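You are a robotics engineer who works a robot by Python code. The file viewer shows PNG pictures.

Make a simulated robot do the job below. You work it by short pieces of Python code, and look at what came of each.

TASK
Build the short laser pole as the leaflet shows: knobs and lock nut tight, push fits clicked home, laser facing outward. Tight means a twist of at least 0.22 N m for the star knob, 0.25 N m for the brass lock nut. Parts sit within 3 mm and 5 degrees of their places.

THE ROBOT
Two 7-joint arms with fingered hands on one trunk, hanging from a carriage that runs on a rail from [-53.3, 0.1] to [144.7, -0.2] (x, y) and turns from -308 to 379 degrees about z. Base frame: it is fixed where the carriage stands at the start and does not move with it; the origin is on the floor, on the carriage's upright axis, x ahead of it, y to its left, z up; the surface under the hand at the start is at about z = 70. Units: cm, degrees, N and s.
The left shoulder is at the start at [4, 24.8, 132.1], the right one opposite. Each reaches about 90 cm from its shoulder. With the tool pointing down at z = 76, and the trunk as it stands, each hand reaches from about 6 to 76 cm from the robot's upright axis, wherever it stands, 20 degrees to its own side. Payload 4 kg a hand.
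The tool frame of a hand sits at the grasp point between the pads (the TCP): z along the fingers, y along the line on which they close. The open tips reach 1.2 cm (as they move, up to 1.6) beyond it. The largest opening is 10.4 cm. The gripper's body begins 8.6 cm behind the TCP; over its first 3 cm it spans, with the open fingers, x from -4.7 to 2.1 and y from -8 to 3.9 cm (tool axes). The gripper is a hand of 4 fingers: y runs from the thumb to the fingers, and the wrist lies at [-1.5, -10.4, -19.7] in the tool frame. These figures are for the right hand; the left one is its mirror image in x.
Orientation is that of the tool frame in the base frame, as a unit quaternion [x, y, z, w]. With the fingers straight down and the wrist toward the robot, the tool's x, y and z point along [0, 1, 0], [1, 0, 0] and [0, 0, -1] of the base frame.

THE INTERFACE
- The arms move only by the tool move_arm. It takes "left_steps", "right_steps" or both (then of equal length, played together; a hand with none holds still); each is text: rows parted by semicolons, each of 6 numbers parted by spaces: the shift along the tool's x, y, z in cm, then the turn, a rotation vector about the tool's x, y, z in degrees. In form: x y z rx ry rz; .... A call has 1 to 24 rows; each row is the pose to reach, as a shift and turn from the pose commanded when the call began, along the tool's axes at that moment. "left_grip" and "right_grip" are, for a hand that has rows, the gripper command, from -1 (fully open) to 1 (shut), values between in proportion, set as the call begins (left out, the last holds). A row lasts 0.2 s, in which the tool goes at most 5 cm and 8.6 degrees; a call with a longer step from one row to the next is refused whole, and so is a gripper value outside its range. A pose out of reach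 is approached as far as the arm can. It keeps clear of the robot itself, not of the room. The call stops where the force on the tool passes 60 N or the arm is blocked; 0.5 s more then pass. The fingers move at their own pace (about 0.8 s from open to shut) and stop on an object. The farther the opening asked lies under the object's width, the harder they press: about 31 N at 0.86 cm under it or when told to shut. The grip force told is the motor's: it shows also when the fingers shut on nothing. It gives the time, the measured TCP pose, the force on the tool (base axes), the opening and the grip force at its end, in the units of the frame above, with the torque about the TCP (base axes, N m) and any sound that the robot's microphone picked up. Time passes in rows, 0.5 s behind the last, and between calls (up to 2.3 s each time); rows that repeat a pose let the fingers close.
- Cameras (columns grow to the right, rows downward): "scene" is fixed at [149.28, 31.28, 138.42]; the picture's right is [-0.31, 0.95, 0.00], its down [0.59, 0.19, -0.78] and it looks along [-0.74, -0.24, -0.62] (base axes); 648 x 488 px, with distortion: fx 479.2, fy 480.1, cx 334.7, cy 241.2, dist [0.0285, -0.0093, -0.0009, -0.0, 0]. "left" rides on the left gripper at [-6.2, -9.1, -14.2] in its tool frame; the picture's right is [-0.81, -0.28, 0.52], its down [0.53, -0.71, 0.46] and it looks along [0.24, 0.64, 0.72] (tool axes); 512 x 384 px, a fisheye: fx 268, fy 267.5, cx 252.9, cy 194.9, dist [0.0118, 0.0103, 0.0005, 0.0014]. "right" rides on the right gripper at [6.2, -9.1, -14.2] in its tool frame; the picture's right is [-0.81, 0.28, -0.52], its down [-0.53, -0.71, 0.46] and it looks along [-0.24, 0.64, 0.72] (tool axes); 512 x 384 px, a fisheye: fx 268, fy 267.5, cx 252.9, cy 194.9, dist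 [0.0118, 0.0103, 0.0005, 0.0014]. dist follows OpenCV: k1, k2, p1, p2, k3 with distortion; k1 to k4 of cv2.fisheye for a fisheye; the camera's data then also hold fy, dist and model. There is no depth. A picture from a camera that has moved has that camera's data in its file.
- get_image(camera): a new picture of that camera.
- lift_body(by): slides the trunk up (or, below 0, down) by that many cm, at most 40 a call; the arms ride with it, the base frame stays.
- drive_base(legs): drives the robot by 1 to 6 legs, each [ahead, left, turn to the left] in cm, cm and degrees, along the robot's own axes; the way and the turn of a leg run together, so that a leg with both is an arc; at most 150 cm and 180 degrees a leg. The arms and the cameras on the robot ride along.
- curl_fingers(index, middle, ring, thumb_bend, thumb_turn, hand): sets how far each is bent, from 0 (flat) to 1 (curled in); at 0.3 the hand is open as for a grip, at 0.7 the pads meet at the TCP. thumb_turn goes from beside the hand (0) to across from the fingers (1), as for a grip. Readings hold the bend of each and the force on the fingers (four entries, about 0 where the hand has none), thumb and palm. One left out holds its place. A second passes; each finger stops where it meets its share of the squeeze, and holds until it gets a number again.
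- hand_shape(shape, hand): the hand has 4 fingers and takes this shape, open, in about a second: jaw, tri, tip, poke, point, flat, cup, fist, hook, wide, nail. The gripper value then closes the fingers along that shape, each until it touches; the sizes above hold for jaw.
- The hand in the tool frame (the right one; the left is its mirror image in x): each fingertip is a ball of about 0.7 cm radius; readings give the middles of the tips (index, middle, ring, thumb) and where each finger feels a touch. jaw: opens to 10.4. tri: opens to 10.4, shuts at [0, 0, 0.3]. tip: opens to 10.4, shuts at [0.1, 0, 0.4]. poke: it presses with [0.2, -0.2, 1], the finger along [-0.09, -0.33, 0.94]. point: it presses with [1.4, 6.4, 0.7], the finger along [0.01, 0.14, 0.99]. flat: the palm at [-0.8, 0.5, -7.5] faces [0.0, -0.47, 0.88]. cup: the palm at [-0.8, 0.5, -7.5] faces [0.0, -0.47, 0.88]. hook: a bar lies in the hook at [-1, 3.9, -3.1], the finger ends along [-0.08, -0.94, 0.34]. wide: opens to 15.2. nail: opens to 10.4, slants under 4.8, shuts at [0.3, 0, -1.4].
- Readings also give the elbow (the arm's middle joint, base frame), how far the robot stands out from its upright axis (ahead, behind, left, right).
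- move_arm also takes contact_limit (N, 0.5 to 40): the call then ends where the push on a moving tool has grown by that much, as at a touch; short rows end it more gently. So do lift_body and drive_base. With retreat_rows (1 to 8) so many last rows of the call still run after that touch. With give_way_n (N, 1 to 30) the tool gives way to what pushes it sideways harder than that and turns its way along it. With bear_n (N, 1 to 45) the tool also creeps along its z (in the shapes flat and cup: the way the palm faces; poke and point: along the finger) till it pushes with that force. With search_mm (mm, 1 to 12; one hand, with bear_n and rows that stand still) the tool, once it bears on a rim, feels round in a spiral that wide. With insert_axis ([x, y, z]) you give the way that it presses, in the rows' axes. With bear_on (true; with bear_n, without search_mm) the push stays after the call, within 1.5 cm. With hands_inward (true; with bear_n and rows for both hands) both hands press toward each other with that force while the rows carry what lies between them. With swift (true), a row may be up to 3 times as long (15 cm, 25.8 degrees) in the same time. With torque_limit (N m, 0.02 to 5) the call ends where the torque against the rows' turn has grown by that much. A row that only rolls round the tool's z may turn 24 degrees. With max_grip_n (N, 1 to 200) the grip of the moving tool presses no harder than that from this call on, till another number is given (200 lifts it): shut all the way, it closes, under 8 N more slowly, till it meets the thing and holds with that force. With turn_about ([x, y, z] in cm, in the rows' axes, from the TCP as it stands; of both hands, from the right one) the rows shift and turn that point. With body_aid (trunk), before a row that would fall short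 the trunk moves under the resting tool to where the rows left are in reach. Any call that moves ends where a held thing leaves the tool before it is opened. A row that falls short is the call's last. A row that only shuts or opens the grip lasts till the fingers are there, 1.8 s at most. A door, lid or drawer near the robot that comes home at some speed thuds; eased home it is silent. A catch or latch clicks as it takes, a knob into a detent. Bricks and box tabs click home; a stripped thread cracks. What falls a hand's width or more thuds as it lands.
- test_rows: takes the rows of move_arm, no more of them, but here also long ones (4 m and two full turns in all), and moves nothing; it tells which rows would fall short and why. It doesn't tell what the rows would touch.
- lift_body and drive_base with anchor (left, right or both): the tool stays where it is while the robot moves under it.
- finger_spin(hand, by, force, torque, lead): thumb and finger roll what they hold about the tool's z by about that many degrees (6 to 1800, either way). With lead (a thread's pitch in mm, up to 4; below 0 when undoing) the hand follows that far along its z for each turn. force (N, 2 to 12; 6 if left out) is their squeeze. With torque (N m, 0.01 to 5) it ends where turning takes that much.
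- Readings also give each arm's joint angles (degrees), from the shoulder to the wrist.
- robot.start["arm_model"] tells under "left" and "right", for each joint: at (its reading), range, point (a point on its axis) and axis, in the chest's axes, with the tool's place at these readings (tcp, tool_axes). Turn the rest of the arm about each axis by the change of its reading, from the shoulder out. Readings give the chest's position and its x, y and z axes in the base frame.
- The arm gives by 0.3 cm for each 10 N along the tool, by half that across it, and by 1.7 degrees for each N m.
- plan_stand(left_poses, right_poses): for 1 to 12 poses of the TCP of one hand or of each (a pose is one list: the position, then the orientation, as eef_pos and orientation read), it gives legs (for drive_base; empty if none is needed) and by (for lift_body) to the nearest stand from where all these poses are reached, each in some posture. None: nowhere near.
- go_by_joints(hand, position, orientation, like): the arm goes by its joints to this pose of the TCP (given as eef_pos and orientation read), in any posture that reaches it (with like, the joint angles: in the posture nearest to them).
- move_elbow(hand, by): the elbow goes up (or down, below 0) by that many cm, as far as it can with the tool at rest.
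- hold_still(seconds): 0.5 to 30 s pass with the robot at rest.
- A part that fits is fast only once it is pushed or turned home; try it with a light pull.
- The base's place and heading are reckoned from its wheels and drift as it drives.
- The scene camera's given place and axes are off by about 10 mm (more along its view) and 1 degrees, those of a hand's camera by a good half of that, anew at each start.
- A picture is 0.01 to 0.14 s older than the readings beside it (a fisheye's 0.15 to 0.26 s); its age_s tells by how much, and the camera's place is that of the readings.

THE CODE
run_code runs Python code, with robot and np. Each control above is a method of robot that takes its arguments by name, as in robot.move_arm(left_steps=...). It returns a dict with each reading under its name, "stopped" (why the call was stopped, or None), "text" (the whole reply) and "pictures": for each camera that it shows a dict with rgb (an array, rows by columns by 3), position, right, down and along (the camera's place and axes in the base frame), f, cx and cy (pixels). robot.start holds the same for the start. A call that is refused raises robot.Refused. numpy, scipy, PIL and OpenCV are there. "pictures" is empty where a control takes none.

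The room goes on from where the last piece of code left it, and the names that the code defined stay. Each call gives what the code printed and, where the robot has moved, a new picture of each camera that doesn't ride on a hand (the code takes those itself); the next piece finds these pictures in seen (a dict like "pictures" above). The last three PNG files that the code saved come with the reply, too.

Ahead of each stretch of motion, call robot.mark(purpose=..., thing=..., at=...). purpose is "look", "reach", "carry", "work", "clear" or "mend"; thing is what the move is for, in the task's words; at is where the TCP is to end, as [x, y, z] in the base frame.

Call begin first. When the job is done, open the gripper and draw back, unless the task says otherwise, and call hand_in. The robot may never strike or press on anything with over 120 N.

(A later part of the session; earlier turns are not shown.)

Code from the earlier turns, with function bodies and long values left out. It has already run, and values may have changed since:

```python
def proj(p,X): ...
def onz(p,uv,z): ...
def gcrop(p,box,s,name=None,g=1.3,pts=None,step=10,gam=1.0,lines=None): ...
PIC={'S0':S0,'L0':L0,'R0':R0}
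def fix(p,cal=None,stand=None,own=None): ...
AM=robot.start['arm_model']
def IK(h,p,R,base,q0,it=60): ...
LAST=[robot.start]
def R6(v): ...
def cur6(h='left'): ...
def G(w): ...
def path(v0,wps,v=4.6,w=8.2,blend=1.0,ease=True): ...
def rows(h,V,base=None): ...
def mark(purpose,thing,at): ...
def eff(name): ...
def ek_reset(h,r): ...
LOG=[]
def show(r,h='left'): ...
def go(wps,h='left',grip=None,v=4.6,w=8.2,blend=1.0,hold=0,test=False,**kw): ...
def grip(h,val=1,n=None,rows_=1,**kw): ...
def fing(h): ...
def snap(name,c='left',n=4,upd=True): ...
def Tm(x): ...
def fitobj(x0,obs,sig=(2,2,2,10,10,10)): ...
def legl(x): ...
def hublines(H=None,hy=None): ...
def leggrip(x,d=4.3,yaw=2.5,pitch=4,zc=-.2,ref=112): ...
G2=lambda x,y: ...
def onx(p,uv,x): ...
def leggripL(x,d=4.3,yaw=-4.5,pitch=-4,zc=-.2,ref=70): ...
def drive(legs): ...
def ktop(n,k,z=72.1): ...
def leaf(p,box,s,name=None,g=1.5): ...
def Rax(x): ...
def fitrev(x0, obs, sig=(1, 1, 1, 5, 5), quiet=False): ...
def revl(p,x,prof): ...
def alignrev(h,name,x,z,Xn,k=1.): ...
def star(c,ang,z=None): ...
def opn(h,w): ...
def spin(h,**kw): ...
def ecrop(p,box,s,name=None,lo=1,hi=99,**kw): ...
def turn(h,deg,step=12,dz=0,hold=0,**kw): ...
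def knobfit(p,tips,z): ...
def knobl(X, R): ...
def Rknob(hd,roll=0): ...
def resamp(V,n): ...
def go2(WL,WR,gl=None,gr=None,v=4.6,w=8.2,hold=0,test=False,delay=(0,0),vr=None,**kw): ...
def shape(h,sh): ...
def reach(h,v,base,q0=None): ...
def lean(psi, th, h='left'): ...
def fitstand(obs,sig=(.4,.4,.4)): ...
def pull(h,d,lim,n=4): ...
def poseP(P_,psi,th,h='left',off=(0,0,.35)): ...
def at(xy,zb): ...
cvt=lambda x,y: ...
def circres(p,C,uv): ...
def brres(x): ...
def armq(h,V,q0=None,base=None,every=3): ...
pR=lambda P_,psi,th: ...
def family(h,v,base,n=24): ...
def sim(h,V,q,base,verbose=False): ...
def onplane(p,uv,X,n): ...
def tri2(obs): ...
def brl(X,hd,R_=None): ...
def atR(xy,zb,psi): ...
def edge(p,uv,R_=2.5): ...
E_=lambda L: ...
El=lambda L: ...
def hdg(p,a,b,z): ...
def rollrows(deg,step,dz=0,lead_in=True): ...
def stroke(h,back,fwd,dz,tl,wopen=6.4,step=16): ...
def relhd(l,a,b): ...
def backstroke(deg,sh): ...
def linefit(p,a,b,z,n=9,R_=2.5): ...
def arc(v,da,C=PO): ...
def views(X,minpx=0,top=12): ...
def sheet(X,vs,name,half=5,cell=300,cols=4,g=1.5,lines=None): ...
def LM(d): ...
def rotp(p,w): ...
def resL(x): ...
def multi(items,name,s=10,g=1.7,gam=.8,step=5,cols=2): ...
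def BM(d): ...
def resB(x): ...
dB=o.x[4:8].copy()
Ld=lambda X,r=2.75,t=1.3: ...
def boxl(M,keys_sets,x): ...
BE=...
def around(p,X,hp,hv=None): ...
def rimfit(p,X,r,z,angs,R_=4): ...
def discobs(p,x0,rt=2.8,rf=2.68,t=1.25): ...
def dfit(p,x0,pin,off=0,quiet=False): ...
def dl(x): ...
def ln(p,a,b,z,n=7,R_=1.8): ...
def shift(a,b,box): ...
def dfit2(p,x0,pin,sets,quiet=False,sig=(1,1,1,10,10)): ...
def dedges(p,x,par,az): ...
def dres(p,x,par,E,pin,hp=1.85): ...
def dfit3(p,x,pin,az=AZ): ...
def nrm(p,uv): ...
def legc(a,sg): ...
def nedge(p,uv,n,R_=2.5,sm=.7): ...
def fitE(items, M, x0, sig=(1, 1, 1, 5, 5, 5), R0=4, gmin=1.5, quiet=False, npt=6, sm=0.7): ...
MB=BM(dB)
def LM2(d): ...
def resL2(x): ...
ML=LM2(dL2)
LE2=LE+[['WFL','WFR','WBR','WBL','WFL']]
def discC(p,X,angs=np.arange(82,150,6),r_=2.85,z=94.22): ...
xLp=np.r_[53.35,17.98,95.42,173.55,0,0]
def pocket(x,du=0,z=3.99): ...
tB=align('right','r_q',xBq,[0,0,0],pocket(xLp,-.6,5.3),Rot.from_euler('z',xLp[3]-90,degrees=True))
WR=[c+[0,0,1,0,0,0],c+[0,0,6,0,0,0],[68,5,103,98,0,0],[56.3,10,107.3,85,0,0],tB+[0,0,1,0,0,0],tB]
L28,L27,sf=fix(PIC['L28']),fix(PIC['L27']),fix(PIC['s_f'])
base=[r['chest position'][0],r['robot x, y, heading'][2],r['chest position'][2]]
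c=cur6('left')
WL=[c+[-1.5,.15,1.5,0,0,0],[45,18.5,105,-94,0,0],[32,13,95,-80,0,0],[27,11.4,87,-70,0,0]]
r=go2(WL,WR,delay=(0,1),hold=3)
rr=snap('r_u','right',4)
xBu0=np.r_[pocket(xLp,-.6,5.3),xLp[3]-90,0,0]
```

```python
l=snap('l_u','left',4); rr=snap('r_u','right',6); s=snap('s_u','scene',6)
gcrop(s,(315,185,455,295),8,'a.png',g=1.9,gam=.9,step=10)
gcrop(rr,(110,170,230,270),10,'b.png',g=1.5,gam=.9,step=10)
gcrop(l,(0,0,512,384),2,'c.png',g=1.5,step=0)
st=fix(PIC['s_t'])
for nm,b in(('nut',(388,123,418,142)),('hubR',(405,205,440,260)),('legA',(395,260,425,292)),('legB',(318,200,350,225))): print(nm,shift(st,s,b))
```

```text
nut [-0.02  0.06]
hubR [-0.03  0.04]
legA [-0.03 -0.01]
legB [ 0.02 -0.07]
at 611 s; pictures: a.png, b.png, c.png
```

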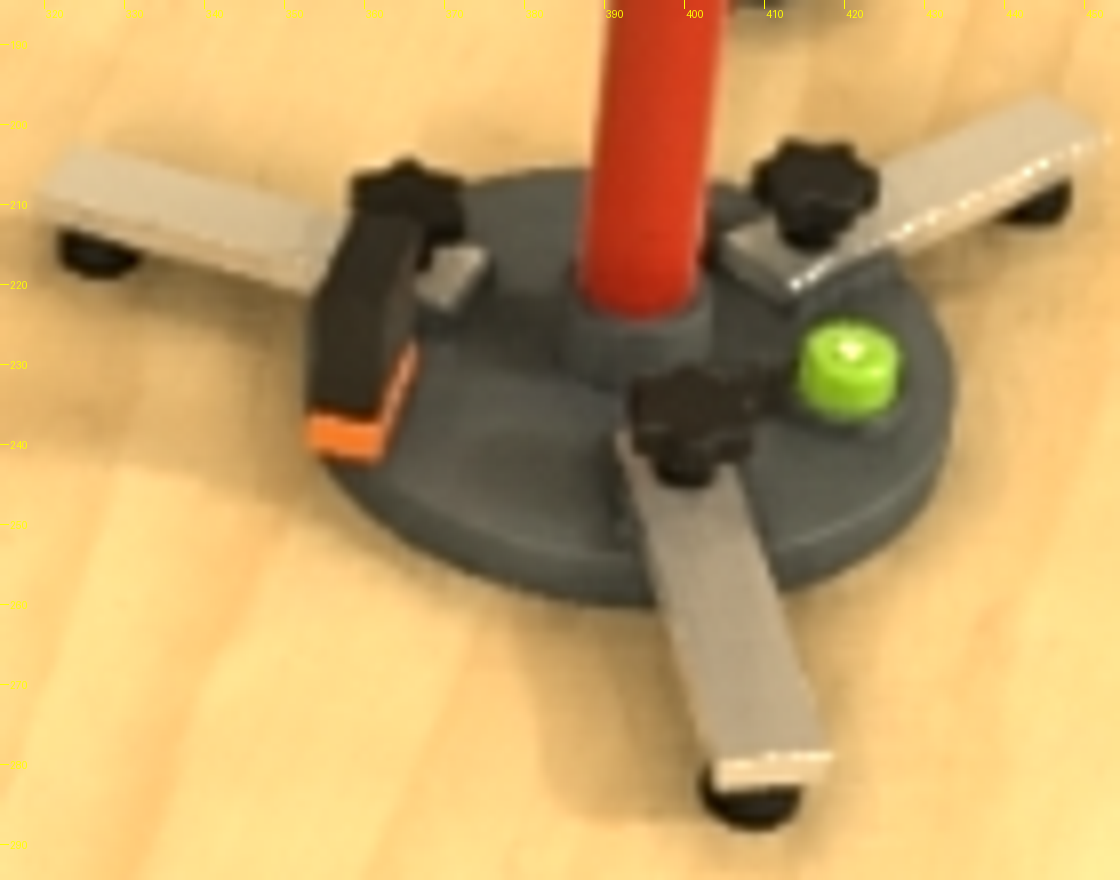

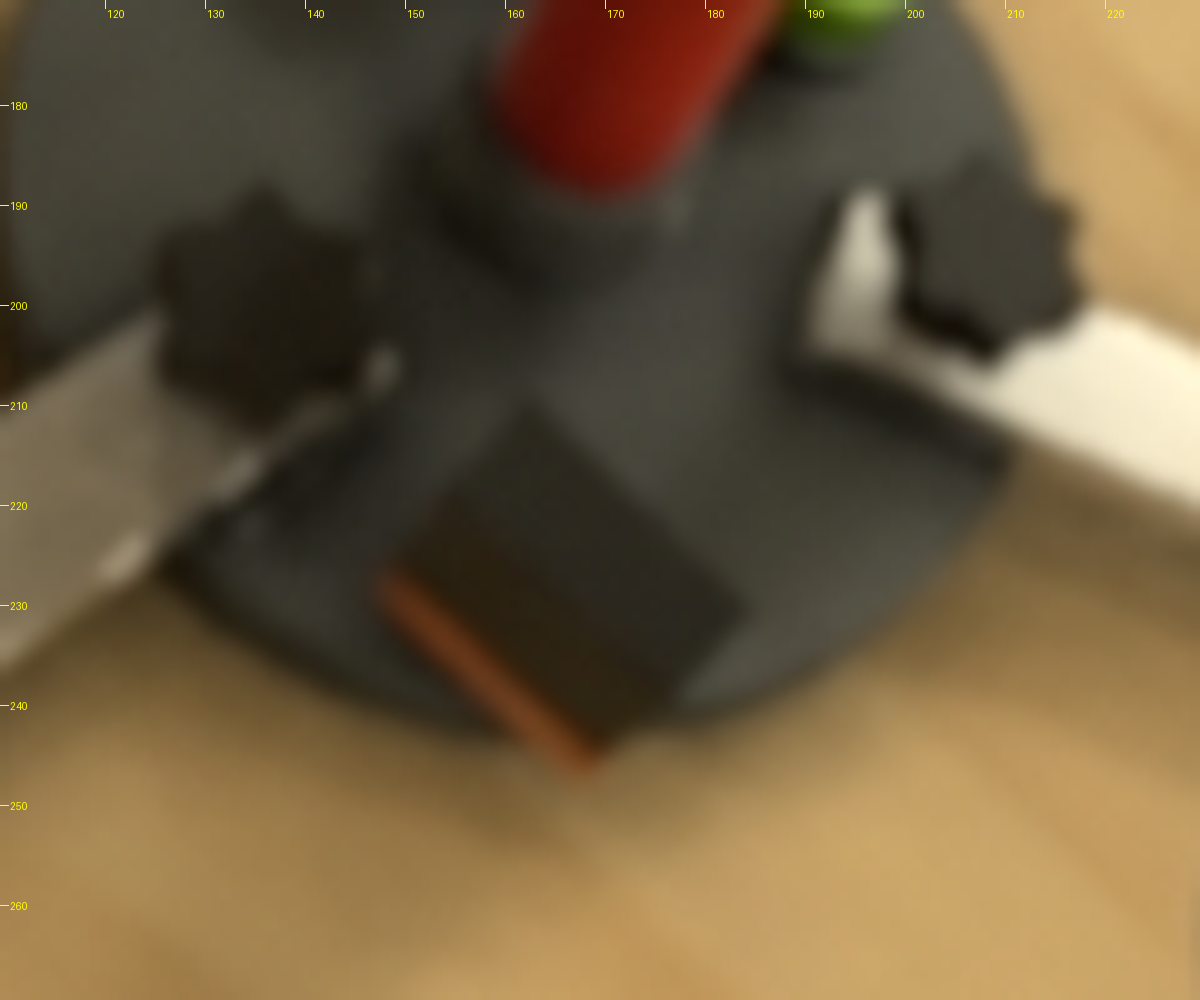

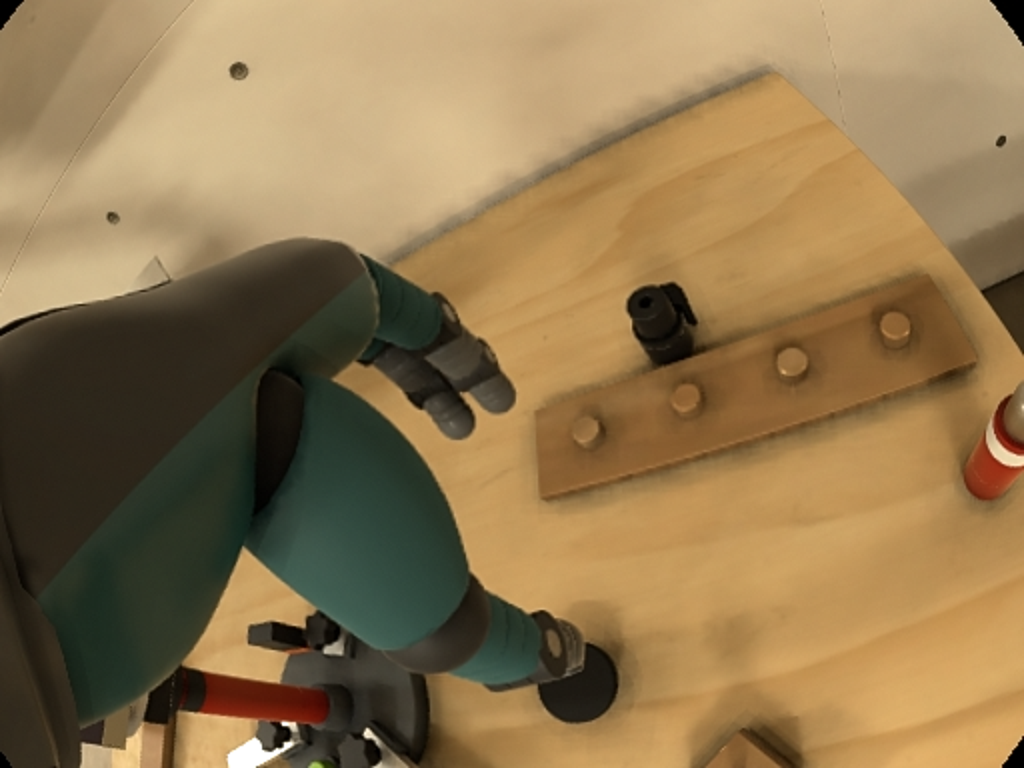

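```python
seen_t=set()
for r in LOG:
    if r['t']>=596 and r['t'] not in seen_t:
        seen_t.add(r['t']); print(r['t'],r['right_grip_width'],r['right_fingertips'][0],r['right_fingertips'][3],r.get('right_touch'),r['right_ft_force'])
multi([(k,(275,230,330,290)) for k in('s_r','s_s','s_t')],'a.png',s=8,g=1.6,gam=1,cols=3)
def BMi(d):  # upside down, origin at the lower (orange) face
    M=BM(d); return {k:[v[0],-v[1],d[2]-v[2]] for k,v in M.items()}
MBi=BMi(dB)
obs=[(rr,[ 2.11,.93,5.17],(184.3,230.3)),(rr,[-2.11,.93,5.17],(162.5,209)),(rr,[-2.11,-.93,0],(146.8,228.5)),(rr,[2.11,-.93,0],(168,247.5)),
     (s,[2.11,-.93,0],(353,241)),(s,[2.11,.93,0],(362,242.3)),(s,[2.11,-.93,1.23],(353,235.7)),(s,[2.11,.93,1.23],(361.8,237)),(s,[-2.11,.93,1.23],(366.5,226.8))]
xF=fitobj([65.5,10.5,71.7,0,0,0],obs,sig=(3,3,.3,30,.5,.5))
box=lambda x:[x[:3]+Tm(x).apply([MBi[k] for k in ks]) for ks in BE]
multi([('s_u',(335,195,395,255),[proj(s,q) for q in box(xF)]),('r_u',(135,195,195,255),[proj(rr,q) for q in box(xF)]),('l_u',(115,290,175,350),[proj(l,q) for q in box(xF)])],'b.png',s=8,g=1.9,gam=.9,cols=3)
```

```text
596.9 6.22 [-0.04, 3.72, 0.39] [0.0, -3.74, 0.32] None [0.8, -0.1, -0.5]
598.1 6.22 [-0.04, 3.72, 0.39] [0.0, -3.74, 0.32] None [0.1, 0.1, -0.1]
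600.0 3.57 [0.04, 2.29, 0.45] [-0.03, -2.79, 0.35] [[0.05, 1.88, 0.32], None, None, [0.03, -2.3, 0.26]] [-0.5, 0.5, -0.3]
603.2 3.52 [-0.06, 2.32, 0.41] [-0.13, -2.8, 0.23] [[-0.07, 1.86, 0.38], None, None, [-0.1, -2.27, 0.22]] [-0.2, 0.4, -1.3]
605.1 3.52 [-0.06, 2.32, 0.41] [-0.13, -2.8, 0.23] [[-0.14, 1.89, 0.34], None, None, [-0.13, -2.27, 0.3]] [-0.3, -1.1, -0.2]
606.3 3.55 [-0.06, 2.32, 0.41] [-0.13, -2.8, 0.23] [[-0.16, 1.79, 0.39], None, None, [-0.22, -2.31, 0.3]] [0.1, 1.1, -0.1]
607.2 3.55 [-0.06, 2.32, 0.41] [-0.13, -2.8, 0.23] [[-0.18, 1.91, 0.42], None, None, [-0.19, -2.35, 0.29]] [-0.6, -0.3, 0.2]
608.5 3.55 [-0.06, 2.32, 0.41] [-0.13, -2.8, 0.23] [[-0.05, 1.84, 0.46], None, None, [-0.08, -2.36, 0.25]] [0.0, 0.0, 0.5]
610.6 0.64 [0.19, 1.08, 0.38] [-0.01, -1.29, 0.35] None [-0.4, 0.2, 0.3]
fit [66.45 10.64 71.71 -0.03  0.15  0.96] sd [0.05 0.05 0.07 1.02 0.45 0.67] res px [ 0.5 -0.8  0.1 -0.9 -0.   0.7 -0.9  1.3  0.3 -0.4 -0.5 -0.1  0.4  0.5 -0.2  0.8  0.1 -0.3]
at 611 s; pictures: a.png, b.png
```

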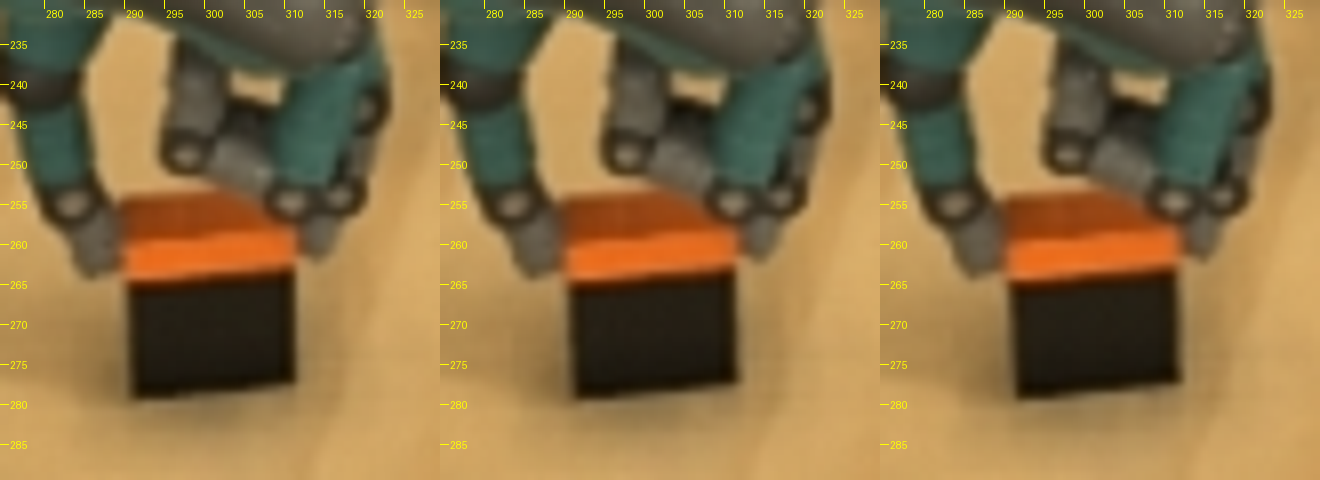

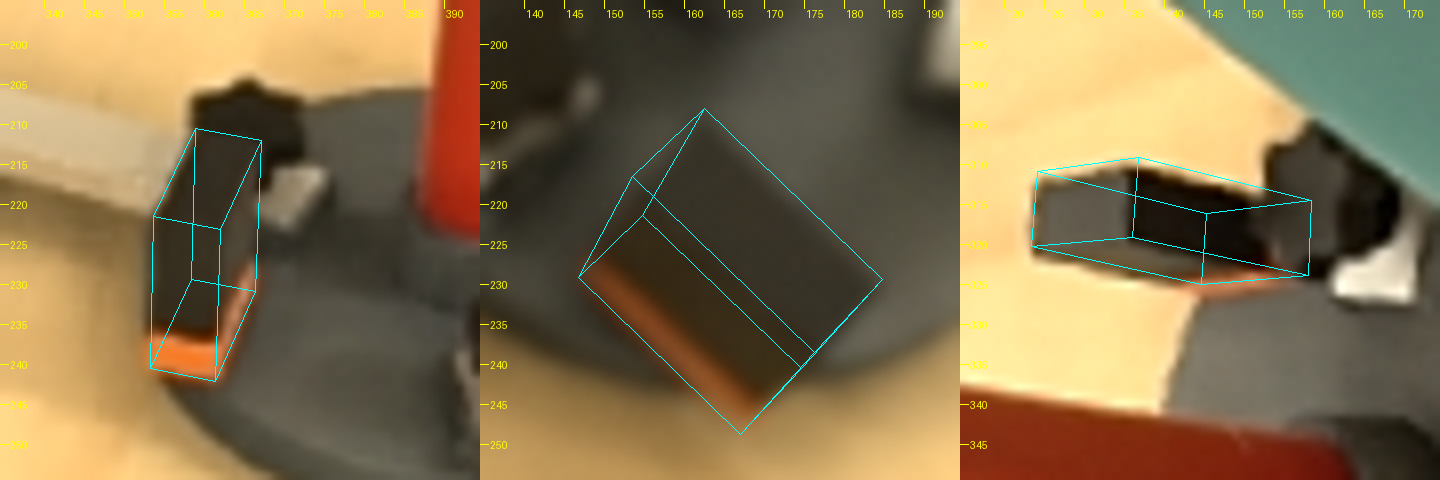

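```python
def PH(P_,psi,th): return poseP(P_,psi,th,'right',off=(0,-.15,.35))
C1=xF[:3]+[0,0,2.585]; P1=C1+[.35,0,.35]; v1=PH(P1,90,45); print(v1,R6(v1).apply([0,0,-10]))
S1=np.array([82.,2.,70+2.11]); v2=PH(S1+[-.35,0,.35],90,-45); v3=PH(S1+[.35,0,.35],90,45)
S2=np.array([82.,2.,70+2.585]); v4=PH(S2+[-.35,0,.35],90,-45)
v5=np.r_[S2[:2],74.6,180,0,0]
ax=R6(v1).apply([0,0,-1])
Wa=[np.r_[75,8.5,87,lean(93,35,'right')],v1+np.r_[ax*4.5+[0,0,1],0,0,0],v1]
Wb=[v1+[0,0,2.5,0,0,0],PH([76,5.5,79],90,15),v2+[0,0,2,0,0,0],v2]
Wc=[v3]; Wd=[v3+[0,0,2.5,0,0,0],v4+[0,0,2,0,0,0],v4]; We=[v4+[-1.5,0,4,0,0,0],np.r_[S2[:2],79,170,0,0],v5]
c=cur6('right'); q=None
for nm,W in(('a',Wa),('b',Wb),('c',Wc),('d',Wd),('e',We)):
    V=path(c,W); print(nm,len(V)); q=armq('right',V,q0=q,every=4); c=V[-1]
go(Wa+Wb,'right',test=True); go(Wa+Wb+Wc+Wd,'right',test=True); go(Wa+Wb+We,'right',test=True)
```

```text
[67.05 10.79 74.89 90.    0.   45.  ] [ 7.07 -0.    7.07]
a 9
[ 73.   5.  95. 102.  -1.   4.] q [-43.  33. -58. 117. -61. -51.  78.] err 0.0 el [108. -15. 129.]
[74.  8. 87. 94. -2. 33.] q [-28.  41. -62.  98. -83. -27. 143.] err 0.0 el [112.  -8. 127.]
[71. 10. 80. 91. -0. 43.] q [ -2.  30. -93.  72. -93. -40. 171.] err 4.5 el [107.   2. 121.]
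[68. 11. 76. 90. -0. 45.] q [   3.   20. -103.   58.  -91.  -45.  171.] err 8.7 el [101.   5. 119.]
[67. 11. 75. 90.  0. 45.] q [   4.   16. -106.   50.  -91.  -46.  171.] err 10.5 el [ 99.   5. 119.]
b 13
[68. 10. 77. 90.  0. 42.] q [  0.  22. -97.  61. -90. -43. 171.] err 5.3 el [102.   3. 120.]
[76.  6. 79. 90.  0. 12.] q [-20.  30. -74.  83. -67. -48. 124.] err 0.0 el [107.  -6. 123.]
[ 79.   4.  77.  90.  -0. -19.] q [-23.  16. -71.  70. -64. -70. 100.] err 0.0 el [ 99.  -8. 121.]
[ 81.   2.  73.  90.  -0. -45.] q [-15. -12. -67.  19. -69. -80. 104.] err 1.0 el [ 83.  -3. 120.]
c 12
[ 81.   2.  73.  90.  -0. -40.] q [-16.  -8. -68.  24. -69. -78. 105.] err 0.0 el [ 85.  -4. 120.]
[82.  2. 73. 90. -0. -8.] q [-22.  20. -71.  63. -70. -57. 118.] err 0.0 el [101.  -7. 121.]
[82.  2. 73. 90.  0. 25.] q [-12.  30. -87.  58. -94. -45. 171.] err 1.4 el [106.  -3. 122.]
[82.  2. 73. 90.  0. 33.] q [  -4.   28. -104.   52.  -93.  -52.  171.] err 8.5 el [105.   0. 121.]
[83.  2. 73. 90.  0. 41.] q [   0.   24. -117.   44.  -94.  -59.  171.] err 15.2 el [104.   2. 120.]
[83.  2. 73. 90.  0. 45.] q [   1.   22. -122.   39.  -94.  -63.  171.] err 18.1 el [103.   2. 120.]
d 13
[83.  2. 75. 90.  0. 42.] q [   2.   29. -118.   53.  -92.  -60.  171.] err 13.2 el [106.   3. 121.]
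[82.  2. 75. 90.  0. 34.] q [  -3.   33. -106.   61.  -90.  -53.  171.] err 6.6 el [108.   1. 122.]
[82.  2. 75. 90.  0. 11.] q [-17.  32. -81.  73. -74. -49. 141.] err 0.0 el [108.  -5. 123.]
[ 82.   2.  75.  90.  -0. -19.] q [-23.  18. -72.  66. -64. -69. 105.] err 0.0 el [100.  -8. 121.]
[ 81.   2.  73.  90.  -0. -45.] q [-13. -17. -68.   8. -68. -79. 109.] err 0.4 el [ 81.  -2. 121.]
e 14
[ 81.   2.  76.  91.  -0. -44.] q [  8. -22. -79.   3. -78. -59. 171.] err 56.3 el [ 78.   8. 122.]
[ 80.   2.  77.  98.  -0. -41.] q [ -39.  -22. -108.    3. -106.  -79.  171.] err 67.5 el [ 78. -15. 129.]
[ 80.   2.  78. 105.  -0. -37.] q [-56. -22. -86.   3. -85. -96. 171.] err 62.5 el [ 77. -20. 134.]
[ 80.   2.  78. 112.  -0. -33.] q [-19. -22. -98.   3. -97. -62. 171.] err 46.4 el [ 78.  -6. 124.]
[ 81.   2.  78. 119.  -0. -29.] q [ -65.  -22. -106.    3. -105. -111.  171.] err 82.4 el [ 78. -23. 139.]
[ 81.   2.  78. 126.  -0. -25.] q [-24. -22. -83.   3. -82. -74. 171.] err 40.9 el [ 78.  -8. 124.]
[ 81.   2.  78. 133.  -0. -21.] q [ -64.  -22. -117.    3. -116.  -97.  171.] err 94.1 el [ 78. -23. 140.]
[ 81.   2.  78. 140.  -0. -17.] q [ -56.  -22.  -84.    3.  -83. -103.  171.] err 69.0 el [ 77. -20. 134.]
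[ 81.   2.  78. 147.  -0. -13.] q [ -39.  -22. -109.    3. -107.  -77.  171.] err 64.5 el [ 78. -15. 129.]
[ 82.   2.  79. 154.  -0.  -9.] q [ -65.  -22.  -98.    3.  -97. -114.  171.] err 82.3 el [ 77. -23. 139.]
[ 82.   2.  79. 161.  -0.  -5.] q [-37. -22. -94.   3. -93. -80. 171.] err 59.5 el [ 78. -14. 128.]
[ 82.   2.  78. 168.  -0.  -2.] q [ -65.  -22. -109.    3. -108. -114.  171.] err 91.1 el [ 78. -23. 140.]
[ 82.   2.  76. 176.  -0.  -0.] q [-49. -22. -89.   3. -88. -95. 171.] err 75.6 el [ 77. -18. 132.]
[ 82.   2.  75. 180.   0.   0.] q [ -65.  -22. -112.    3. -111. -100.  171.] err 98.7 el [ 78. -23. 140.]
19 rows: right hand would fall short: row 12, 19 (row 12: the arm would meet the robot's body; short by 1.1 cm and 6.0 degrees; the last pose is in reach with the trunk moved by -10.0 cm; with body_aid the robot looks for a place from which the rows are in reach)
40 rows: right hand would fall short: row 8, 24 (row 8: the arm would meet the robot's body; short by 2.2 cm and 14.0 degrees; the last pose is in reach with the trunk moved by -10.0 cm; with body_aid the robot looks for a place from which the rows are in reach)
32 rows: right hand would fall short: row 9 (row 9: the arm would meet the robot's body; short by 1.3 cm and 5.0 degrees; another posture of the arm reaches the last pose; with body_aid the robot looks for a place from which the rows are in reach)
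at 611 s; pictures: scene
```

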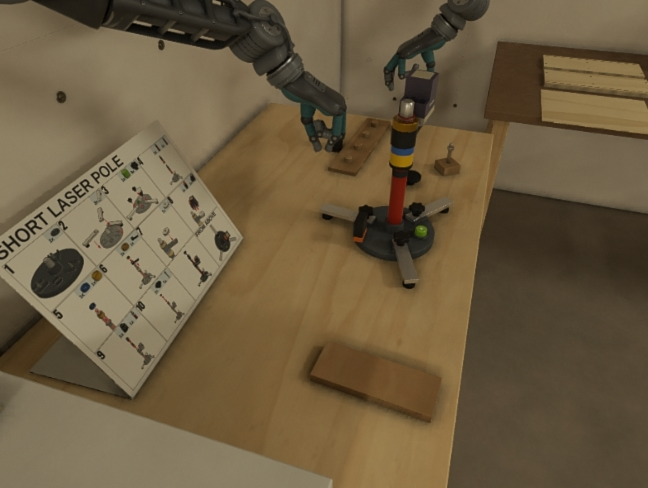

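```python
def plan(th1,ps2,S,th3,ps4):
    def off(ps,th): return R6(PH([0,0,0],ps,th)).apply([0,0,-.5])
    v1=PH(C1+off(90,th1),90,th1); ax=R6(v1).apply([0,0,-1])
    S1=np.r_[S,72.11]; S2=np.r_[S,72.585]
    v2=PH(S1+off(ps2,th1-90),ps2,th1-90); v3=PH(S1+off(ps2,th3),ps2,th3); v4=PH(S2+off(ps4,th3-90),ps4,th3-90); v5=np.r_[S,74.6,ps4+90,0,0]
    up=lambda v,z:v+[0,0,z,0,0,0]
    return [[v1+np.r_[ax*4.5+[0,0,1],0,0,0],v1],[up(v1,2.5),up(v2,2),v2],[v3],[up(v3,2.5),up(v4,2),v4],[up(v4,3),up(v5,4),v5]]
def trial(Ws,dz,verbose=False):
    c=cur6('right'); r=LAST[0]; q=np.array(r['right_joint angles'],float); b=[r['chest position'][0],r['robot x, y, heading'][2],r['chest position'][2]-dz]; c=c-[0,0,dz,0,0,0]; worst=0; mg=99; out=[]
    for W in Ws:
        V=path(c,W); c=V[-1]
        for v in V:
            q,err,el=IK('right',v[:3],R6(v),b,q,15); worst=max(worst,err); mg=min(mg,np.minimum(q-AM['right']['lo'],AM['right']['hi']-q).min(),abs(q[5])+5)
            if worst>3: return worst,mg,out
        out.append((q.round(0).astype(int).tolist(),el.round(0).tolist()))
    return worst,mg,out
res=[]
for dz in(8,12):
  for th1 in(30,38):
    for ps2,S in((90,(84,2)),(110,(84,3)),(130,(85,5))):
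      for th3 in(30,45):
        w,mg,out=trial(plan(th1,ps2,S,th3,ps2),dz); res.append((round(w,1),round(mg),dz,th1,ps2,th3,len(out)))
        if w<.5: print(res[-1],out)
print(res)
```

```text
(np.float64(0.1), 1, 8, 30, 90, 30, 5) [([-31, 20, -52, 86, -80, -23, 128], [102.0, -11.0, 115.0]), ([-24, -6, -57, 39, -80, -95, 83], [87.0, -8.0, 113.0]), ([-21, 45, -77, 82, -98, -41, 171], [114.0, -5.0, 119.0]), ([-22, -4, -63, 42, -74, -97, 83], [88.0, -7.0, 113.0]), ([2, 54, -93, 99, -4, -8, 5], [117.0, 4.0, 121.0])]
(np.float64(0.1), 1, 8, 38, 90, 30, 5) [([-25, 24, -58, 83, -96, -22, 155], [104.0, -8.0, 115.0]), ([-28, 1, -58, 54, -79, -90, 82], [91.0, -10.0, 113.0]), ([-21, 45, -77, 82, -98, -41, 171], [114.0, -5.0, 119.0]), ([-22, -4, -63, 42, -74, -97, 83], [88.0, -7.0, 113.0]), ([2, 54, -93, 99, -4, -8, 5], [117.0, 4.0, 121.0])]
(np.float64(0.5), 1, 8, 38, 110, 30, 5) [([-25, 24, -58, 83, -96, -22, 155], [104.0, -8.0, 115.0]), ([-29, 8, -63, 58, -89, -82, 77], [95.0, -11.0, 114.0]), ([-8, 50, -88, 84, -106, -30, 171], [116.0, 0.0, 120.0]), ([-23, 4, -73, 47, -81, -93, 77], [92.0, -8.0, 113.0]), ([25, 49, -116, 99, 40, -10, -40], [116.0, 12.0, 121.0])]
(np.float64(0.0), 8, 12, 30, 90, 30, 5) [([-33, 24, -53, 96, -69, -26, 116], [104.0, -12.0, 112.0]), ([-29, 1, -58, 58, -81, -98, 74], [91.0, -11.0, 110.0]), ([-26, 51, -74, 93, -94, -40, 164], [116.0, -6.0, 118.0]), ([-28, 3, -63, 60, -76, -101, 74], [92.0, -10.0, 109.0]), ([1, 59, -91, 108, 1, -12, -2], [119.0, 3.0, 120.0])]
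(np.float64(0.0), 7, 12, 30, 110, 30, 5) [([-33, 24, -53, 96, -69, -26, 116], [104.0, -12.0, 112.0]), ([-30, 9, -65, 61, -89, -91, 70], [95.0, -12.0, 110.0]), ([-16, 56, -79, 95, -103, -26, 165], [118.0, -2.0, 119.0]), ([-27, 11, -72, 63, -83, -94, 69], [96.0, -10.0, 110.0]), ([19, 56, -106, 108, 43, -17, -48], [118.0, 9.0, 119.0])]
(np.float64(0.0), 12, 12, 30, 130, 30, 5) [([-33, 24, -53, 96, -69, -26, 116], [104.0, -12.0, 112.0]), ([-29, 20, -70, 68, -97, -81, 66], [101.0, -11.0, 111.0]), ([-36, 47, -39, 95, -66, 18, 101], [115.0, -9.0, 118.0]), ([-25, 22, -78, 69, -90, -85, 65], [102.0, -9.0, 110.0]), ([22, 54, -102, 106, 65, -33, -82], [117.0, 11.0, 119.0])]
(np.float64(0.0), 12, 12, 30, 130, 45, 5) [([-33, 24, -53, 96, -69, -26, 116], [104.0, -12.0, 112.0]), ([-29, 20, -70, 68, -97, -81, 66], [101.0, -11.0, 111.0]), ([-29, 44, -38, 84, -55, 37, 100], [114.0, -7.0, 116.0]), ([-26, 31, -77, 85, -83, -74, 67], [107.0, -9.0, 112.0]), ([28, 53, -109, 106, 66, -30, -79], [117.0, 12.0, 119.0])]
(np.float64(0.0), 8, 12, 38, 90, 30, 5) [([-33, 26, -52, 93, -86, -19, 139], [105.0, -11.0, 112.0]), ([-32, 7, -60, 68, -78, -93, 75], [94.0, -12.0, 110.0]), ([-25, 51, -74, 93, -94, -41, 164], [116.0, -6.0, 118.0]), ([-27, 3, -63, 60, -76, -101, 74], [92.0, -10.0, 109.0]), ([1, 59, -91, 108, 1, -12, -2], [119.0, 3.0, 120.0])]
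(np.float64(0.0), 7, 12, 38, 110, 30, 5) [([-33, 26, -52, 93, -86, -19, 139], [105.0, -11.0, 112.0]), ([-32, 14, -65, 71, -87, -85, 70], [98.0, -13.0, 111.0]), ([-15, 56, -79, 95, -103, -26, 165], [118.0, -2.0, 119.0]), ([-27, 11, -72, 63, -83, -94, 69], [96.0, -10.0, 110.0]), ([19, 56, -106, 108, 43, -17, -48], [118.0, 9.0, 119.0])]
(np.float64(0.0), 8, 12, 38, 130, 30, 5) [([-33, 26, -52, 93, -86, -19, 139], [105.0, -11.0, 112.0]), ([-31, 25, -68, 77, -94, -74, 66], [104.0, -12.0, 112.0]), ([-37, 46, -36, 95, -69, 19, 103], [115.0, -9.0, 118.0]), ([-25, 22, -78, 69, -90, -85, 65], [102.0, -9.0, 110.0]), ([22, 54, -102, 106, 65, -33, -82], [117.0, 11.0, 119.0])]
(np.float64(0.0), 12, 12, 38, 130, 45, 5) [([-33, 26, -52, 93, -86, -19, 139], [105.0, -11.0, 112.0]), ([-31, 25, -68, 77, -94, -74, 66], [104.0, -12.0, 112.0]), ([-30, 44, -38, 84, -56, 37, 100], [114.0, -7.0, 116.0]), ([-26, 31, -78, 85, -83, -74, 67], [107.0, -9.0, 112.0]), ([28, 53, -109, 106, 66, -30, -79], [117.0, 12.0, 119.0])]
[(np.float64(0.1), 1, 8, 30, 90, 30, 5), (np.float64(3.0), 1, 8, 30, 90, 45, 2), (np.float64(0.5), 1, 8, 30, 110, 30, 5), (np.float64(3.3), 1, 8, 30, 110, 45, 2), (np.float64(2.3), 1, 8, 30, 130, 30, 5), (np.float64(5.2), 1, 8, 30, 130, 45, 2), (np.float64(0.1), 1, 8, 38, 90, 30, 5), (np.float64(3.0), 1, 8, 38, 90, 45, 2), (np.float64(0.5), 1, 8, 38, 110, 30, 5), (np.float64(3.3), 1, 8, 38, 110, 45, 2), (np.float64(2.3), 1, 8, 38, 130, 30, 5), (np.float64(5.2), 1, 8, 38, 130, 45, 2), (np.float64(0.0), 8, 12, 30, 90, 30, 5), (np.float64(6.8), 1, 12, 30, 90, 45, 2), (np.float64(0.0), 7, 12, 30, 110, 30, 5), (np.float64(7.4), 1, 12, 30, 110, 45, 2), (np.float64(0.0), 12, 12, 30, 130, 30, 5), (np.float64(0.0), 12, 12, 30, 130, 45, 5), (np.float64(0.0), 8, 12, 38, 90, 30, 5), (np.float64(6.8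), 1, 12, 38, 90, 45, 2), (np.float64(0.0), 7, 12, 38, 110, 30, 5), (np.float64(7.4), 1, 12, 38, 110, 45, 2), (np.float64(0.0), 8, 12, 38, 130, 30, 5), (np.float64(0.0), 12, 12, 38, 130, 45, 5)]
at 611 s; pictures: none, as the robot has not moved
```

```python
def treal(Ws,dz,extra=[]):
    V=[]
    for W in Ws: V+=list(W)
    V=np.array(V+list(extra))+[0,0,dz,0,0,0]
    return robot.test_rows(right_steps=rows('right',V))['text'].split('\n')[0]
tBx=[np.array([68,5,103,110,0,0.]),np.array([56.3,10,107.3,86,0,0.]),tB,tB-[0,0,4.3,0,0,0]]
for dz in(12,):
  for th1,ps2,S,th3,ps4 in((35,105,(84,3),32,105),(35,105,(84,3),32,80),(35,115,(85,4),34,85),(35,100,(85,3),30,70)):
    Ws=plan(th1,ps2,S,th3,ps4); print(th1,ps2,S,th3,ps4,treal(Ws[:3],dz),'|',treal(Ws[:2]+[Ws[2],Ws[3][1:],Ws[4][1:]],dz,tBx)); w,mg,out=trial(Ws+[tBx],dz); print(round(w,1),round(mg),out)
```

```text
35 105 (84, 3) 32 105 every row is in reach | right hand would fall short: row 11, 12, 13, 14 (row 11: joint 4 at its end (1 is at the shoulder); short by 5.5 cm and 15.0 degrees; the last pose is in reach with the trunk moved by 5.0 cm; with body_aid the robot looks for a place from which the rows are in reach)
1.9 1 [([-33, 25, -52, 94, -78, -21, 129], [104.0, -12.0, 112.0]), ([-31, 10, -64, 67, -85, -89, 71], [96.0, -12.0, 110.0]), ([-16, 55, -80, 93, -104, -30, 170], [118.0, -2.0, 118.0]), ([-27, 10, -71, 65, -80, -95, 70], [96.0, -10.0, 110.0]), ([17, 57, -105, 108, 34, -15, -37], [119.0, 8.0, 119.0]), ([-33, -9, -70, 118, -67, -87, 53], [85.0, -13.0, 112.0])]
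35 105 (84, 3) 32 80 every row is in reach | right hand would fall short: row 11, 12, 13, 14 (row 11: the arm would meet the robot's body; short by 3.7 cm and 7.0 degrees; the last pose is in reach with the trunk moved by 5.0 cm; with body_aid the robot looks for a place from which the rows are in reach)
0.8 1 [([-33, 25, -52, 94, -78, -21, 129], [104.0, -12.0, 112.0]), ([-31, 10, -64, 67, -85, -89, 71], [96.0, -12.0, 110.0]), ([-16, 55, -80, 93, -104, -30, 170], [118.0, -2.0, 118.0]), ([-24, 3, -63, 62, -67, -104, 76], [91.0, -9.0, 109.0]), ([-8, 59, -82, 108, -17, -13, 19], [119.0, 1.0, 120.0]), ([-32, -9, -70, 118, -66, -88, 53], [85.0, -12.0, 112.0])]
35 115 (85, 4) 34 85 every row is in reach | right hand would fall short: row 11, 12, 13, 14 (row 11: the arm would meet the robot's body; short by 3.6 cm and 7.0 degrees; the last pose is in reach with the trunk moved by 5.0 cm; with body_aid the robot looks for a place from which the rows are in reach)
2.6 1 [([-33, 25, -52, 94, -78, -21, 129], [104.0, -12.0, 112.0]), ([-31, 16, -66, 70, -89, -84, 69], [99.0, -12.0, 111.0]), ([7, 57, -105, 92, -105, -31, 171], [118.0, 5.0, 119.0]), ([-20, 9, -74, 67, -59, -106, 77], [95.0, -7.0, 108.0]), ([2, 60, -90, 108, -7, -11, 11], [120.0, 4.0, 120.0]), ([-33, -9, -70, 118, -66, -88, 53], [85.0, -12.0, 112.0])]
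35 100 (85, 3) 30 70 every row is in reach | right hand would fall short: row 11, 12, 13, 14 (row 11: the arm would meet the robot's body; short by 3.9 cm and 6.0 degrees; the last pose is in reach with the trunk moved by 5.0 cm; with body_aid the robot looks for a place from which the rows are in reach)
0.6 1 [([-33, 25, -52, 94, -78, -21, 129], [104.0, -12.0, 112.0]), ([-31, 10, -62, 68, -83, -91, 72], [96.0, -12.0, 110.0]), ([-20, 55, -76, 94, -99, -33, 166], [117.0, -4.0, 119.0]), ([-23, 0, -59, 61, -62, -108, 78], [90.0, -8.0, 108.0]), ([-19, 59, -71, 108, -37, -13, 42], [119.0, -2.0, 120.0]), ([-32, -9, -70, 118, -66, -88, 54], [85.0, -12.0, 112.0])]
at 611 s; pictures: scene
```

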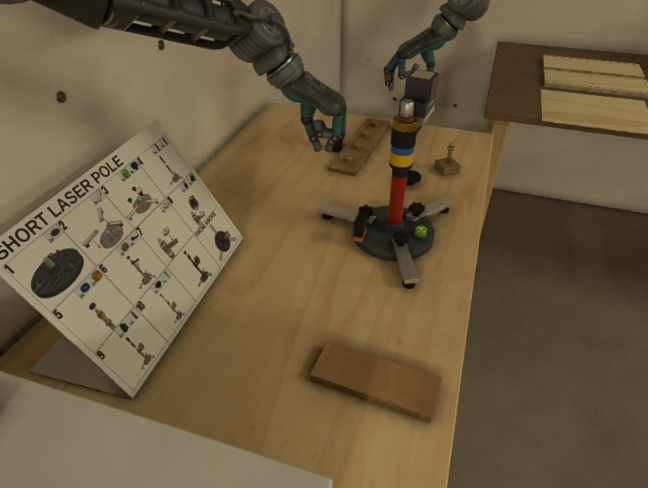

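```python
Ws=plan(35,100,(85,3),30,75)
mark('mend','battery',Ws[0][1])
shape('right','tri')
r=robot.lift_body(by=-12); ek_reset('left',r); ek_reset('right',r); show(r,'left'); show(r,'right')
go(Ws[0],'right',test=True)
r=go([Ws[0][0]],'right',grip=G(4.2),hold=2)
rr=snap('r_v','right',4); s=snap('s_v','scene',3)
multi([('r_v',around(rr,C1,55),[proj(rr,q) for q in box(xF)]),('r_v',around(rr,C1,55))],'a.png',s=6,g=2.2,gam=.9,step=10)
```

```text
t 611.7 stop: None | est [ 72.5    4.29  95.55 103.69  -0.31   0.14] meas [ 72.64   4.29  95.56 103.8   -0.24   0.09] F [1.1, 0.6, -0.2] T [-0.03, -0.03, -0.01] w 9.67 gf 0.1
t 614.0 stop: None | est [ 30.69  12.75  80.8  -77.35   0.03  -0.23] meas [ 30.69  12.75  80.8  -77.35   0.03  -0.23] F [0.6, -0.2, -0.1] T [0.01, 0.02, 0.02] w 7.57 gf 0.0
t 614.0 stop: None | est [ 72.47   4.23  83.66 103.69  -0.35   0.07] meas [ 72.47   4.23  83.66 103.69  -0.35   0.07] F [-0.3, -0.8, 0.1] T [0.0, -0.02, 0.02] w 10.28 gf 0.1
7 rows: every row is in reach
t 615.8 stop: None | est [69.56 10.83 79.58 90.23 -0.03 34.91] meas [69.6  10.86 79.5  90.5  -0.04 34.91] F [-0.18, 0.18, -0.18] T [0.02, -0.01, 0.01] w 4.28 gf 0.1
at 616 s; pictures: scene, a.png
```

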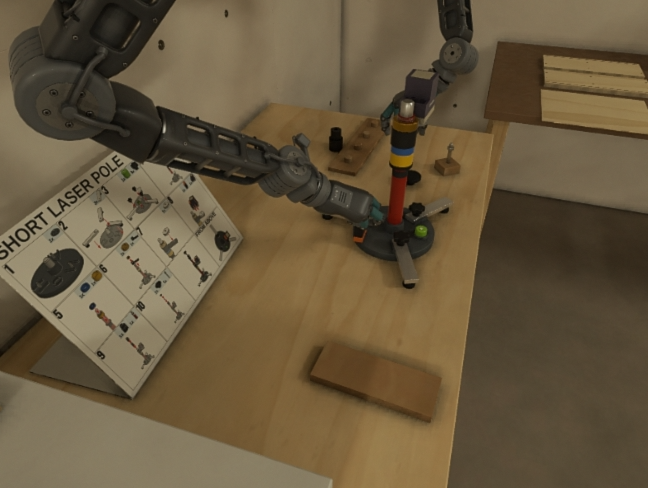

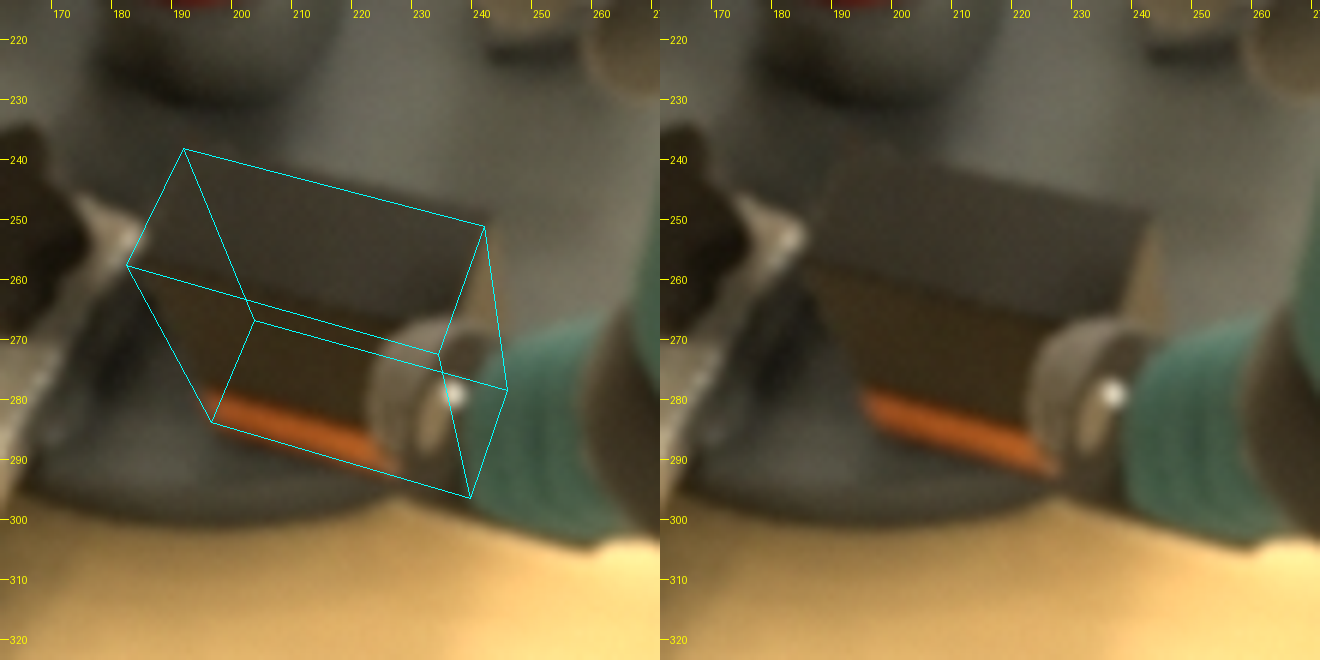

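```python
d=np.array([.1,.08,0]); C1=C1+d; Ws=plan(35,100,(85,3),30,75)
r=go([Ws[0][1]],'right',v=2.4,hold=1); fing('right')
if np.linalg.norm(r['right_ft_force'])<3: grip('right',1,10)
rr=snap('r_w','right',4); s=snap('s_w','scene',3)
xF2=xF+np.r_[d,0,0,0]
multi([('r_w',around(rr,C1,65),[proj(rr,q) for q in box(xF2)]),('r_w',around(rr,C1,65))],'a.png',s=5,g=2.2,gam=.9,step=10)
go(Ws[1],'right',test=True)
```

```text
t 617.2 stop: None | est [67.07 10.84 74.94 90.03  0.03 35.07] meas [67.15 10.78 74.8  90.14  0.18 35.38] F [0.3, -0.1, -0.7] T [-0.03, 0.01, 0.01] w 4.35 gf 0.1
   tips [[0.88, 2.72, 0.42], [-0.86, 2.79, 0.26], [-2.39, -0.73, -5.52], [0.1, -2.88, 0.29]] ff [0.0, 0.0, 0.1, 0.0, 0.1, 0.1] touch None
t 619.7 stop: None | est [67.09 10.83 74.91 90.03  0.06 35.12] meas [67.17 10.78 74.81 90.02  0.22 35.38] F [0.27, 0.03, 0.24] T [-0.01, 0.0, 0.01] w 1.21 gf 9.8
   tips [[0.78, 0.76, 0.38], [-0.78, 1.05, 0.37], [-2.48, -0.7, -6.1], [0.04, -2.07, 0.34]] ff [5.0, 4.7, 0.0, 0.0, 9.4, 0.0] touch [[0.77, 0.3, 0.42], [-0.85, 0.58, 0.33], None, [-0.02, -1.58, 0.32]]
13 rows: every row is in reach
at 620 s; pictures: scene, a.png
```

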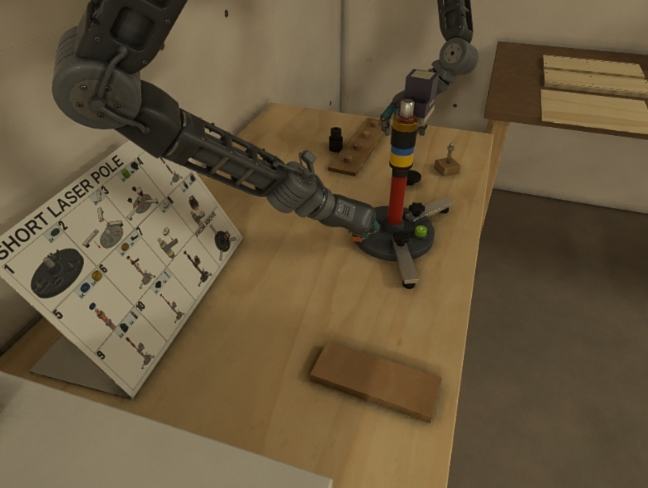

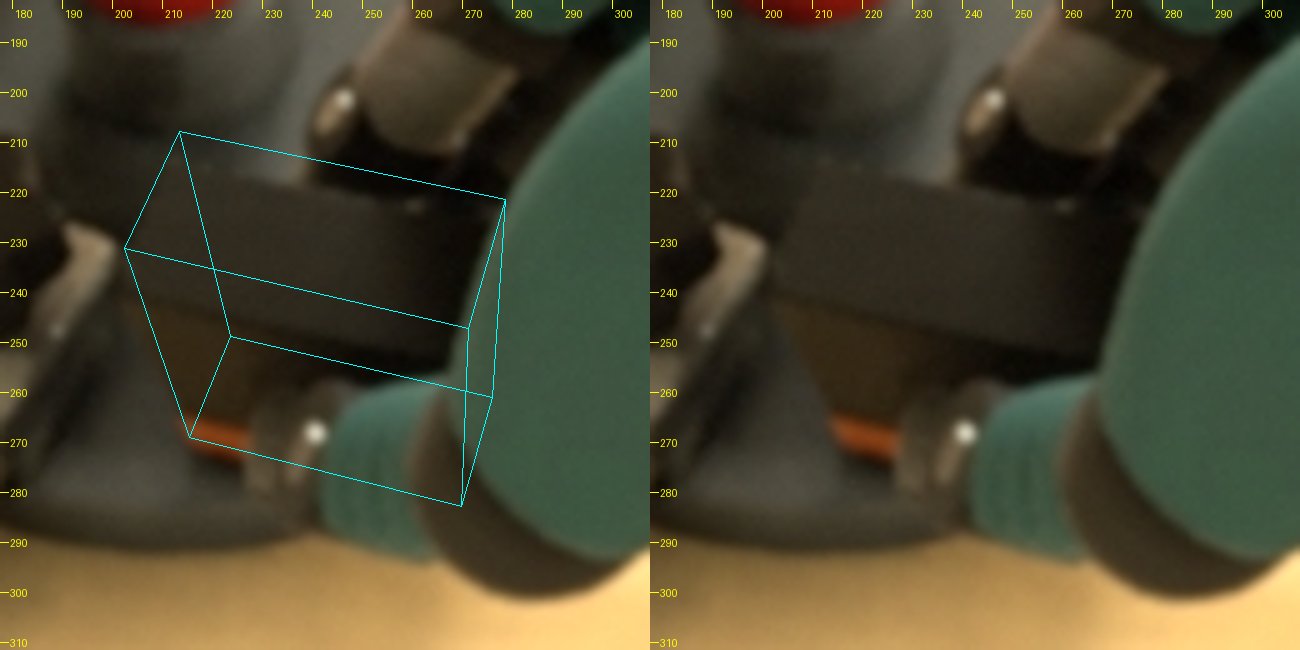

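```python
def key(x,y,z): return [k for k,v in MBi.items() if np.allclose(v,[x*dB[0],y*dB[1],{0:0,1:dB[2]-dB[3],2:dB[2]}[z]],atol=.01)][0]
EF=[(key(-1,1,2),key(1,1,2),.1,.4),(key(-1,-1,2),key(1,-1,2),.05,.8),(key(-1,-1,2),key(-1,-1,1)),(key(-1,-1,1),key(1,-1,1),.03,.2),(key(-1,-1,0),key(1,-1,0),.03,.2),(key(-1,-1,2),key(-1,1,2))]
xW,U=fitE([(rr,EF)],MBi,xF2+[0,-.2,0,0,0,4],sig=(.4,1,.15,6,3,8),sm=1.2,gmin=.25,R0=4)
pw,Rw=eff('r_w'); Rb=Rw.inv()*Tm(xW); n_=Rb.apply([0,1,0]); c_=Rw.inv().apply(xW[:3]+Tm(xW).apply([0,0,2.585])-pw); print('normal in tool',n_,'centre in tool',c_)
for t_ in LAST[0]['right_touch']:
    if t_: print((np.array(t_)-c_)@n_)
multi([('r_w',around(rr,C1,65),[proj(rr,q) for q in box(xW)])],'a.png',s=7,g=2.6,gam=.9,step=10)
```

```text
fit [66.61 10.75 71.4  -1.53 -1.92  4.38] sd [0.06 0.05 0.12 0.82 0.72 0.37] {'bSE-bNE': (0.3, 5), 'bSW-bNW': (-0.2, 6), 'bSW-mSW': (0.0, 4), 'mSW-mNW': (0.1, 6), 'tSW-tNW': (-0.1, 6), 'bSW-bSE': (0.0, 4)}
normal in tool [ 0.02  1.   -0.07] centre in tool [-0.09 -0.29  1.1 ]
0.6629942135210138
0.91007328882212
-1.2226320921892788
at 620 s; pictures: a.png
```

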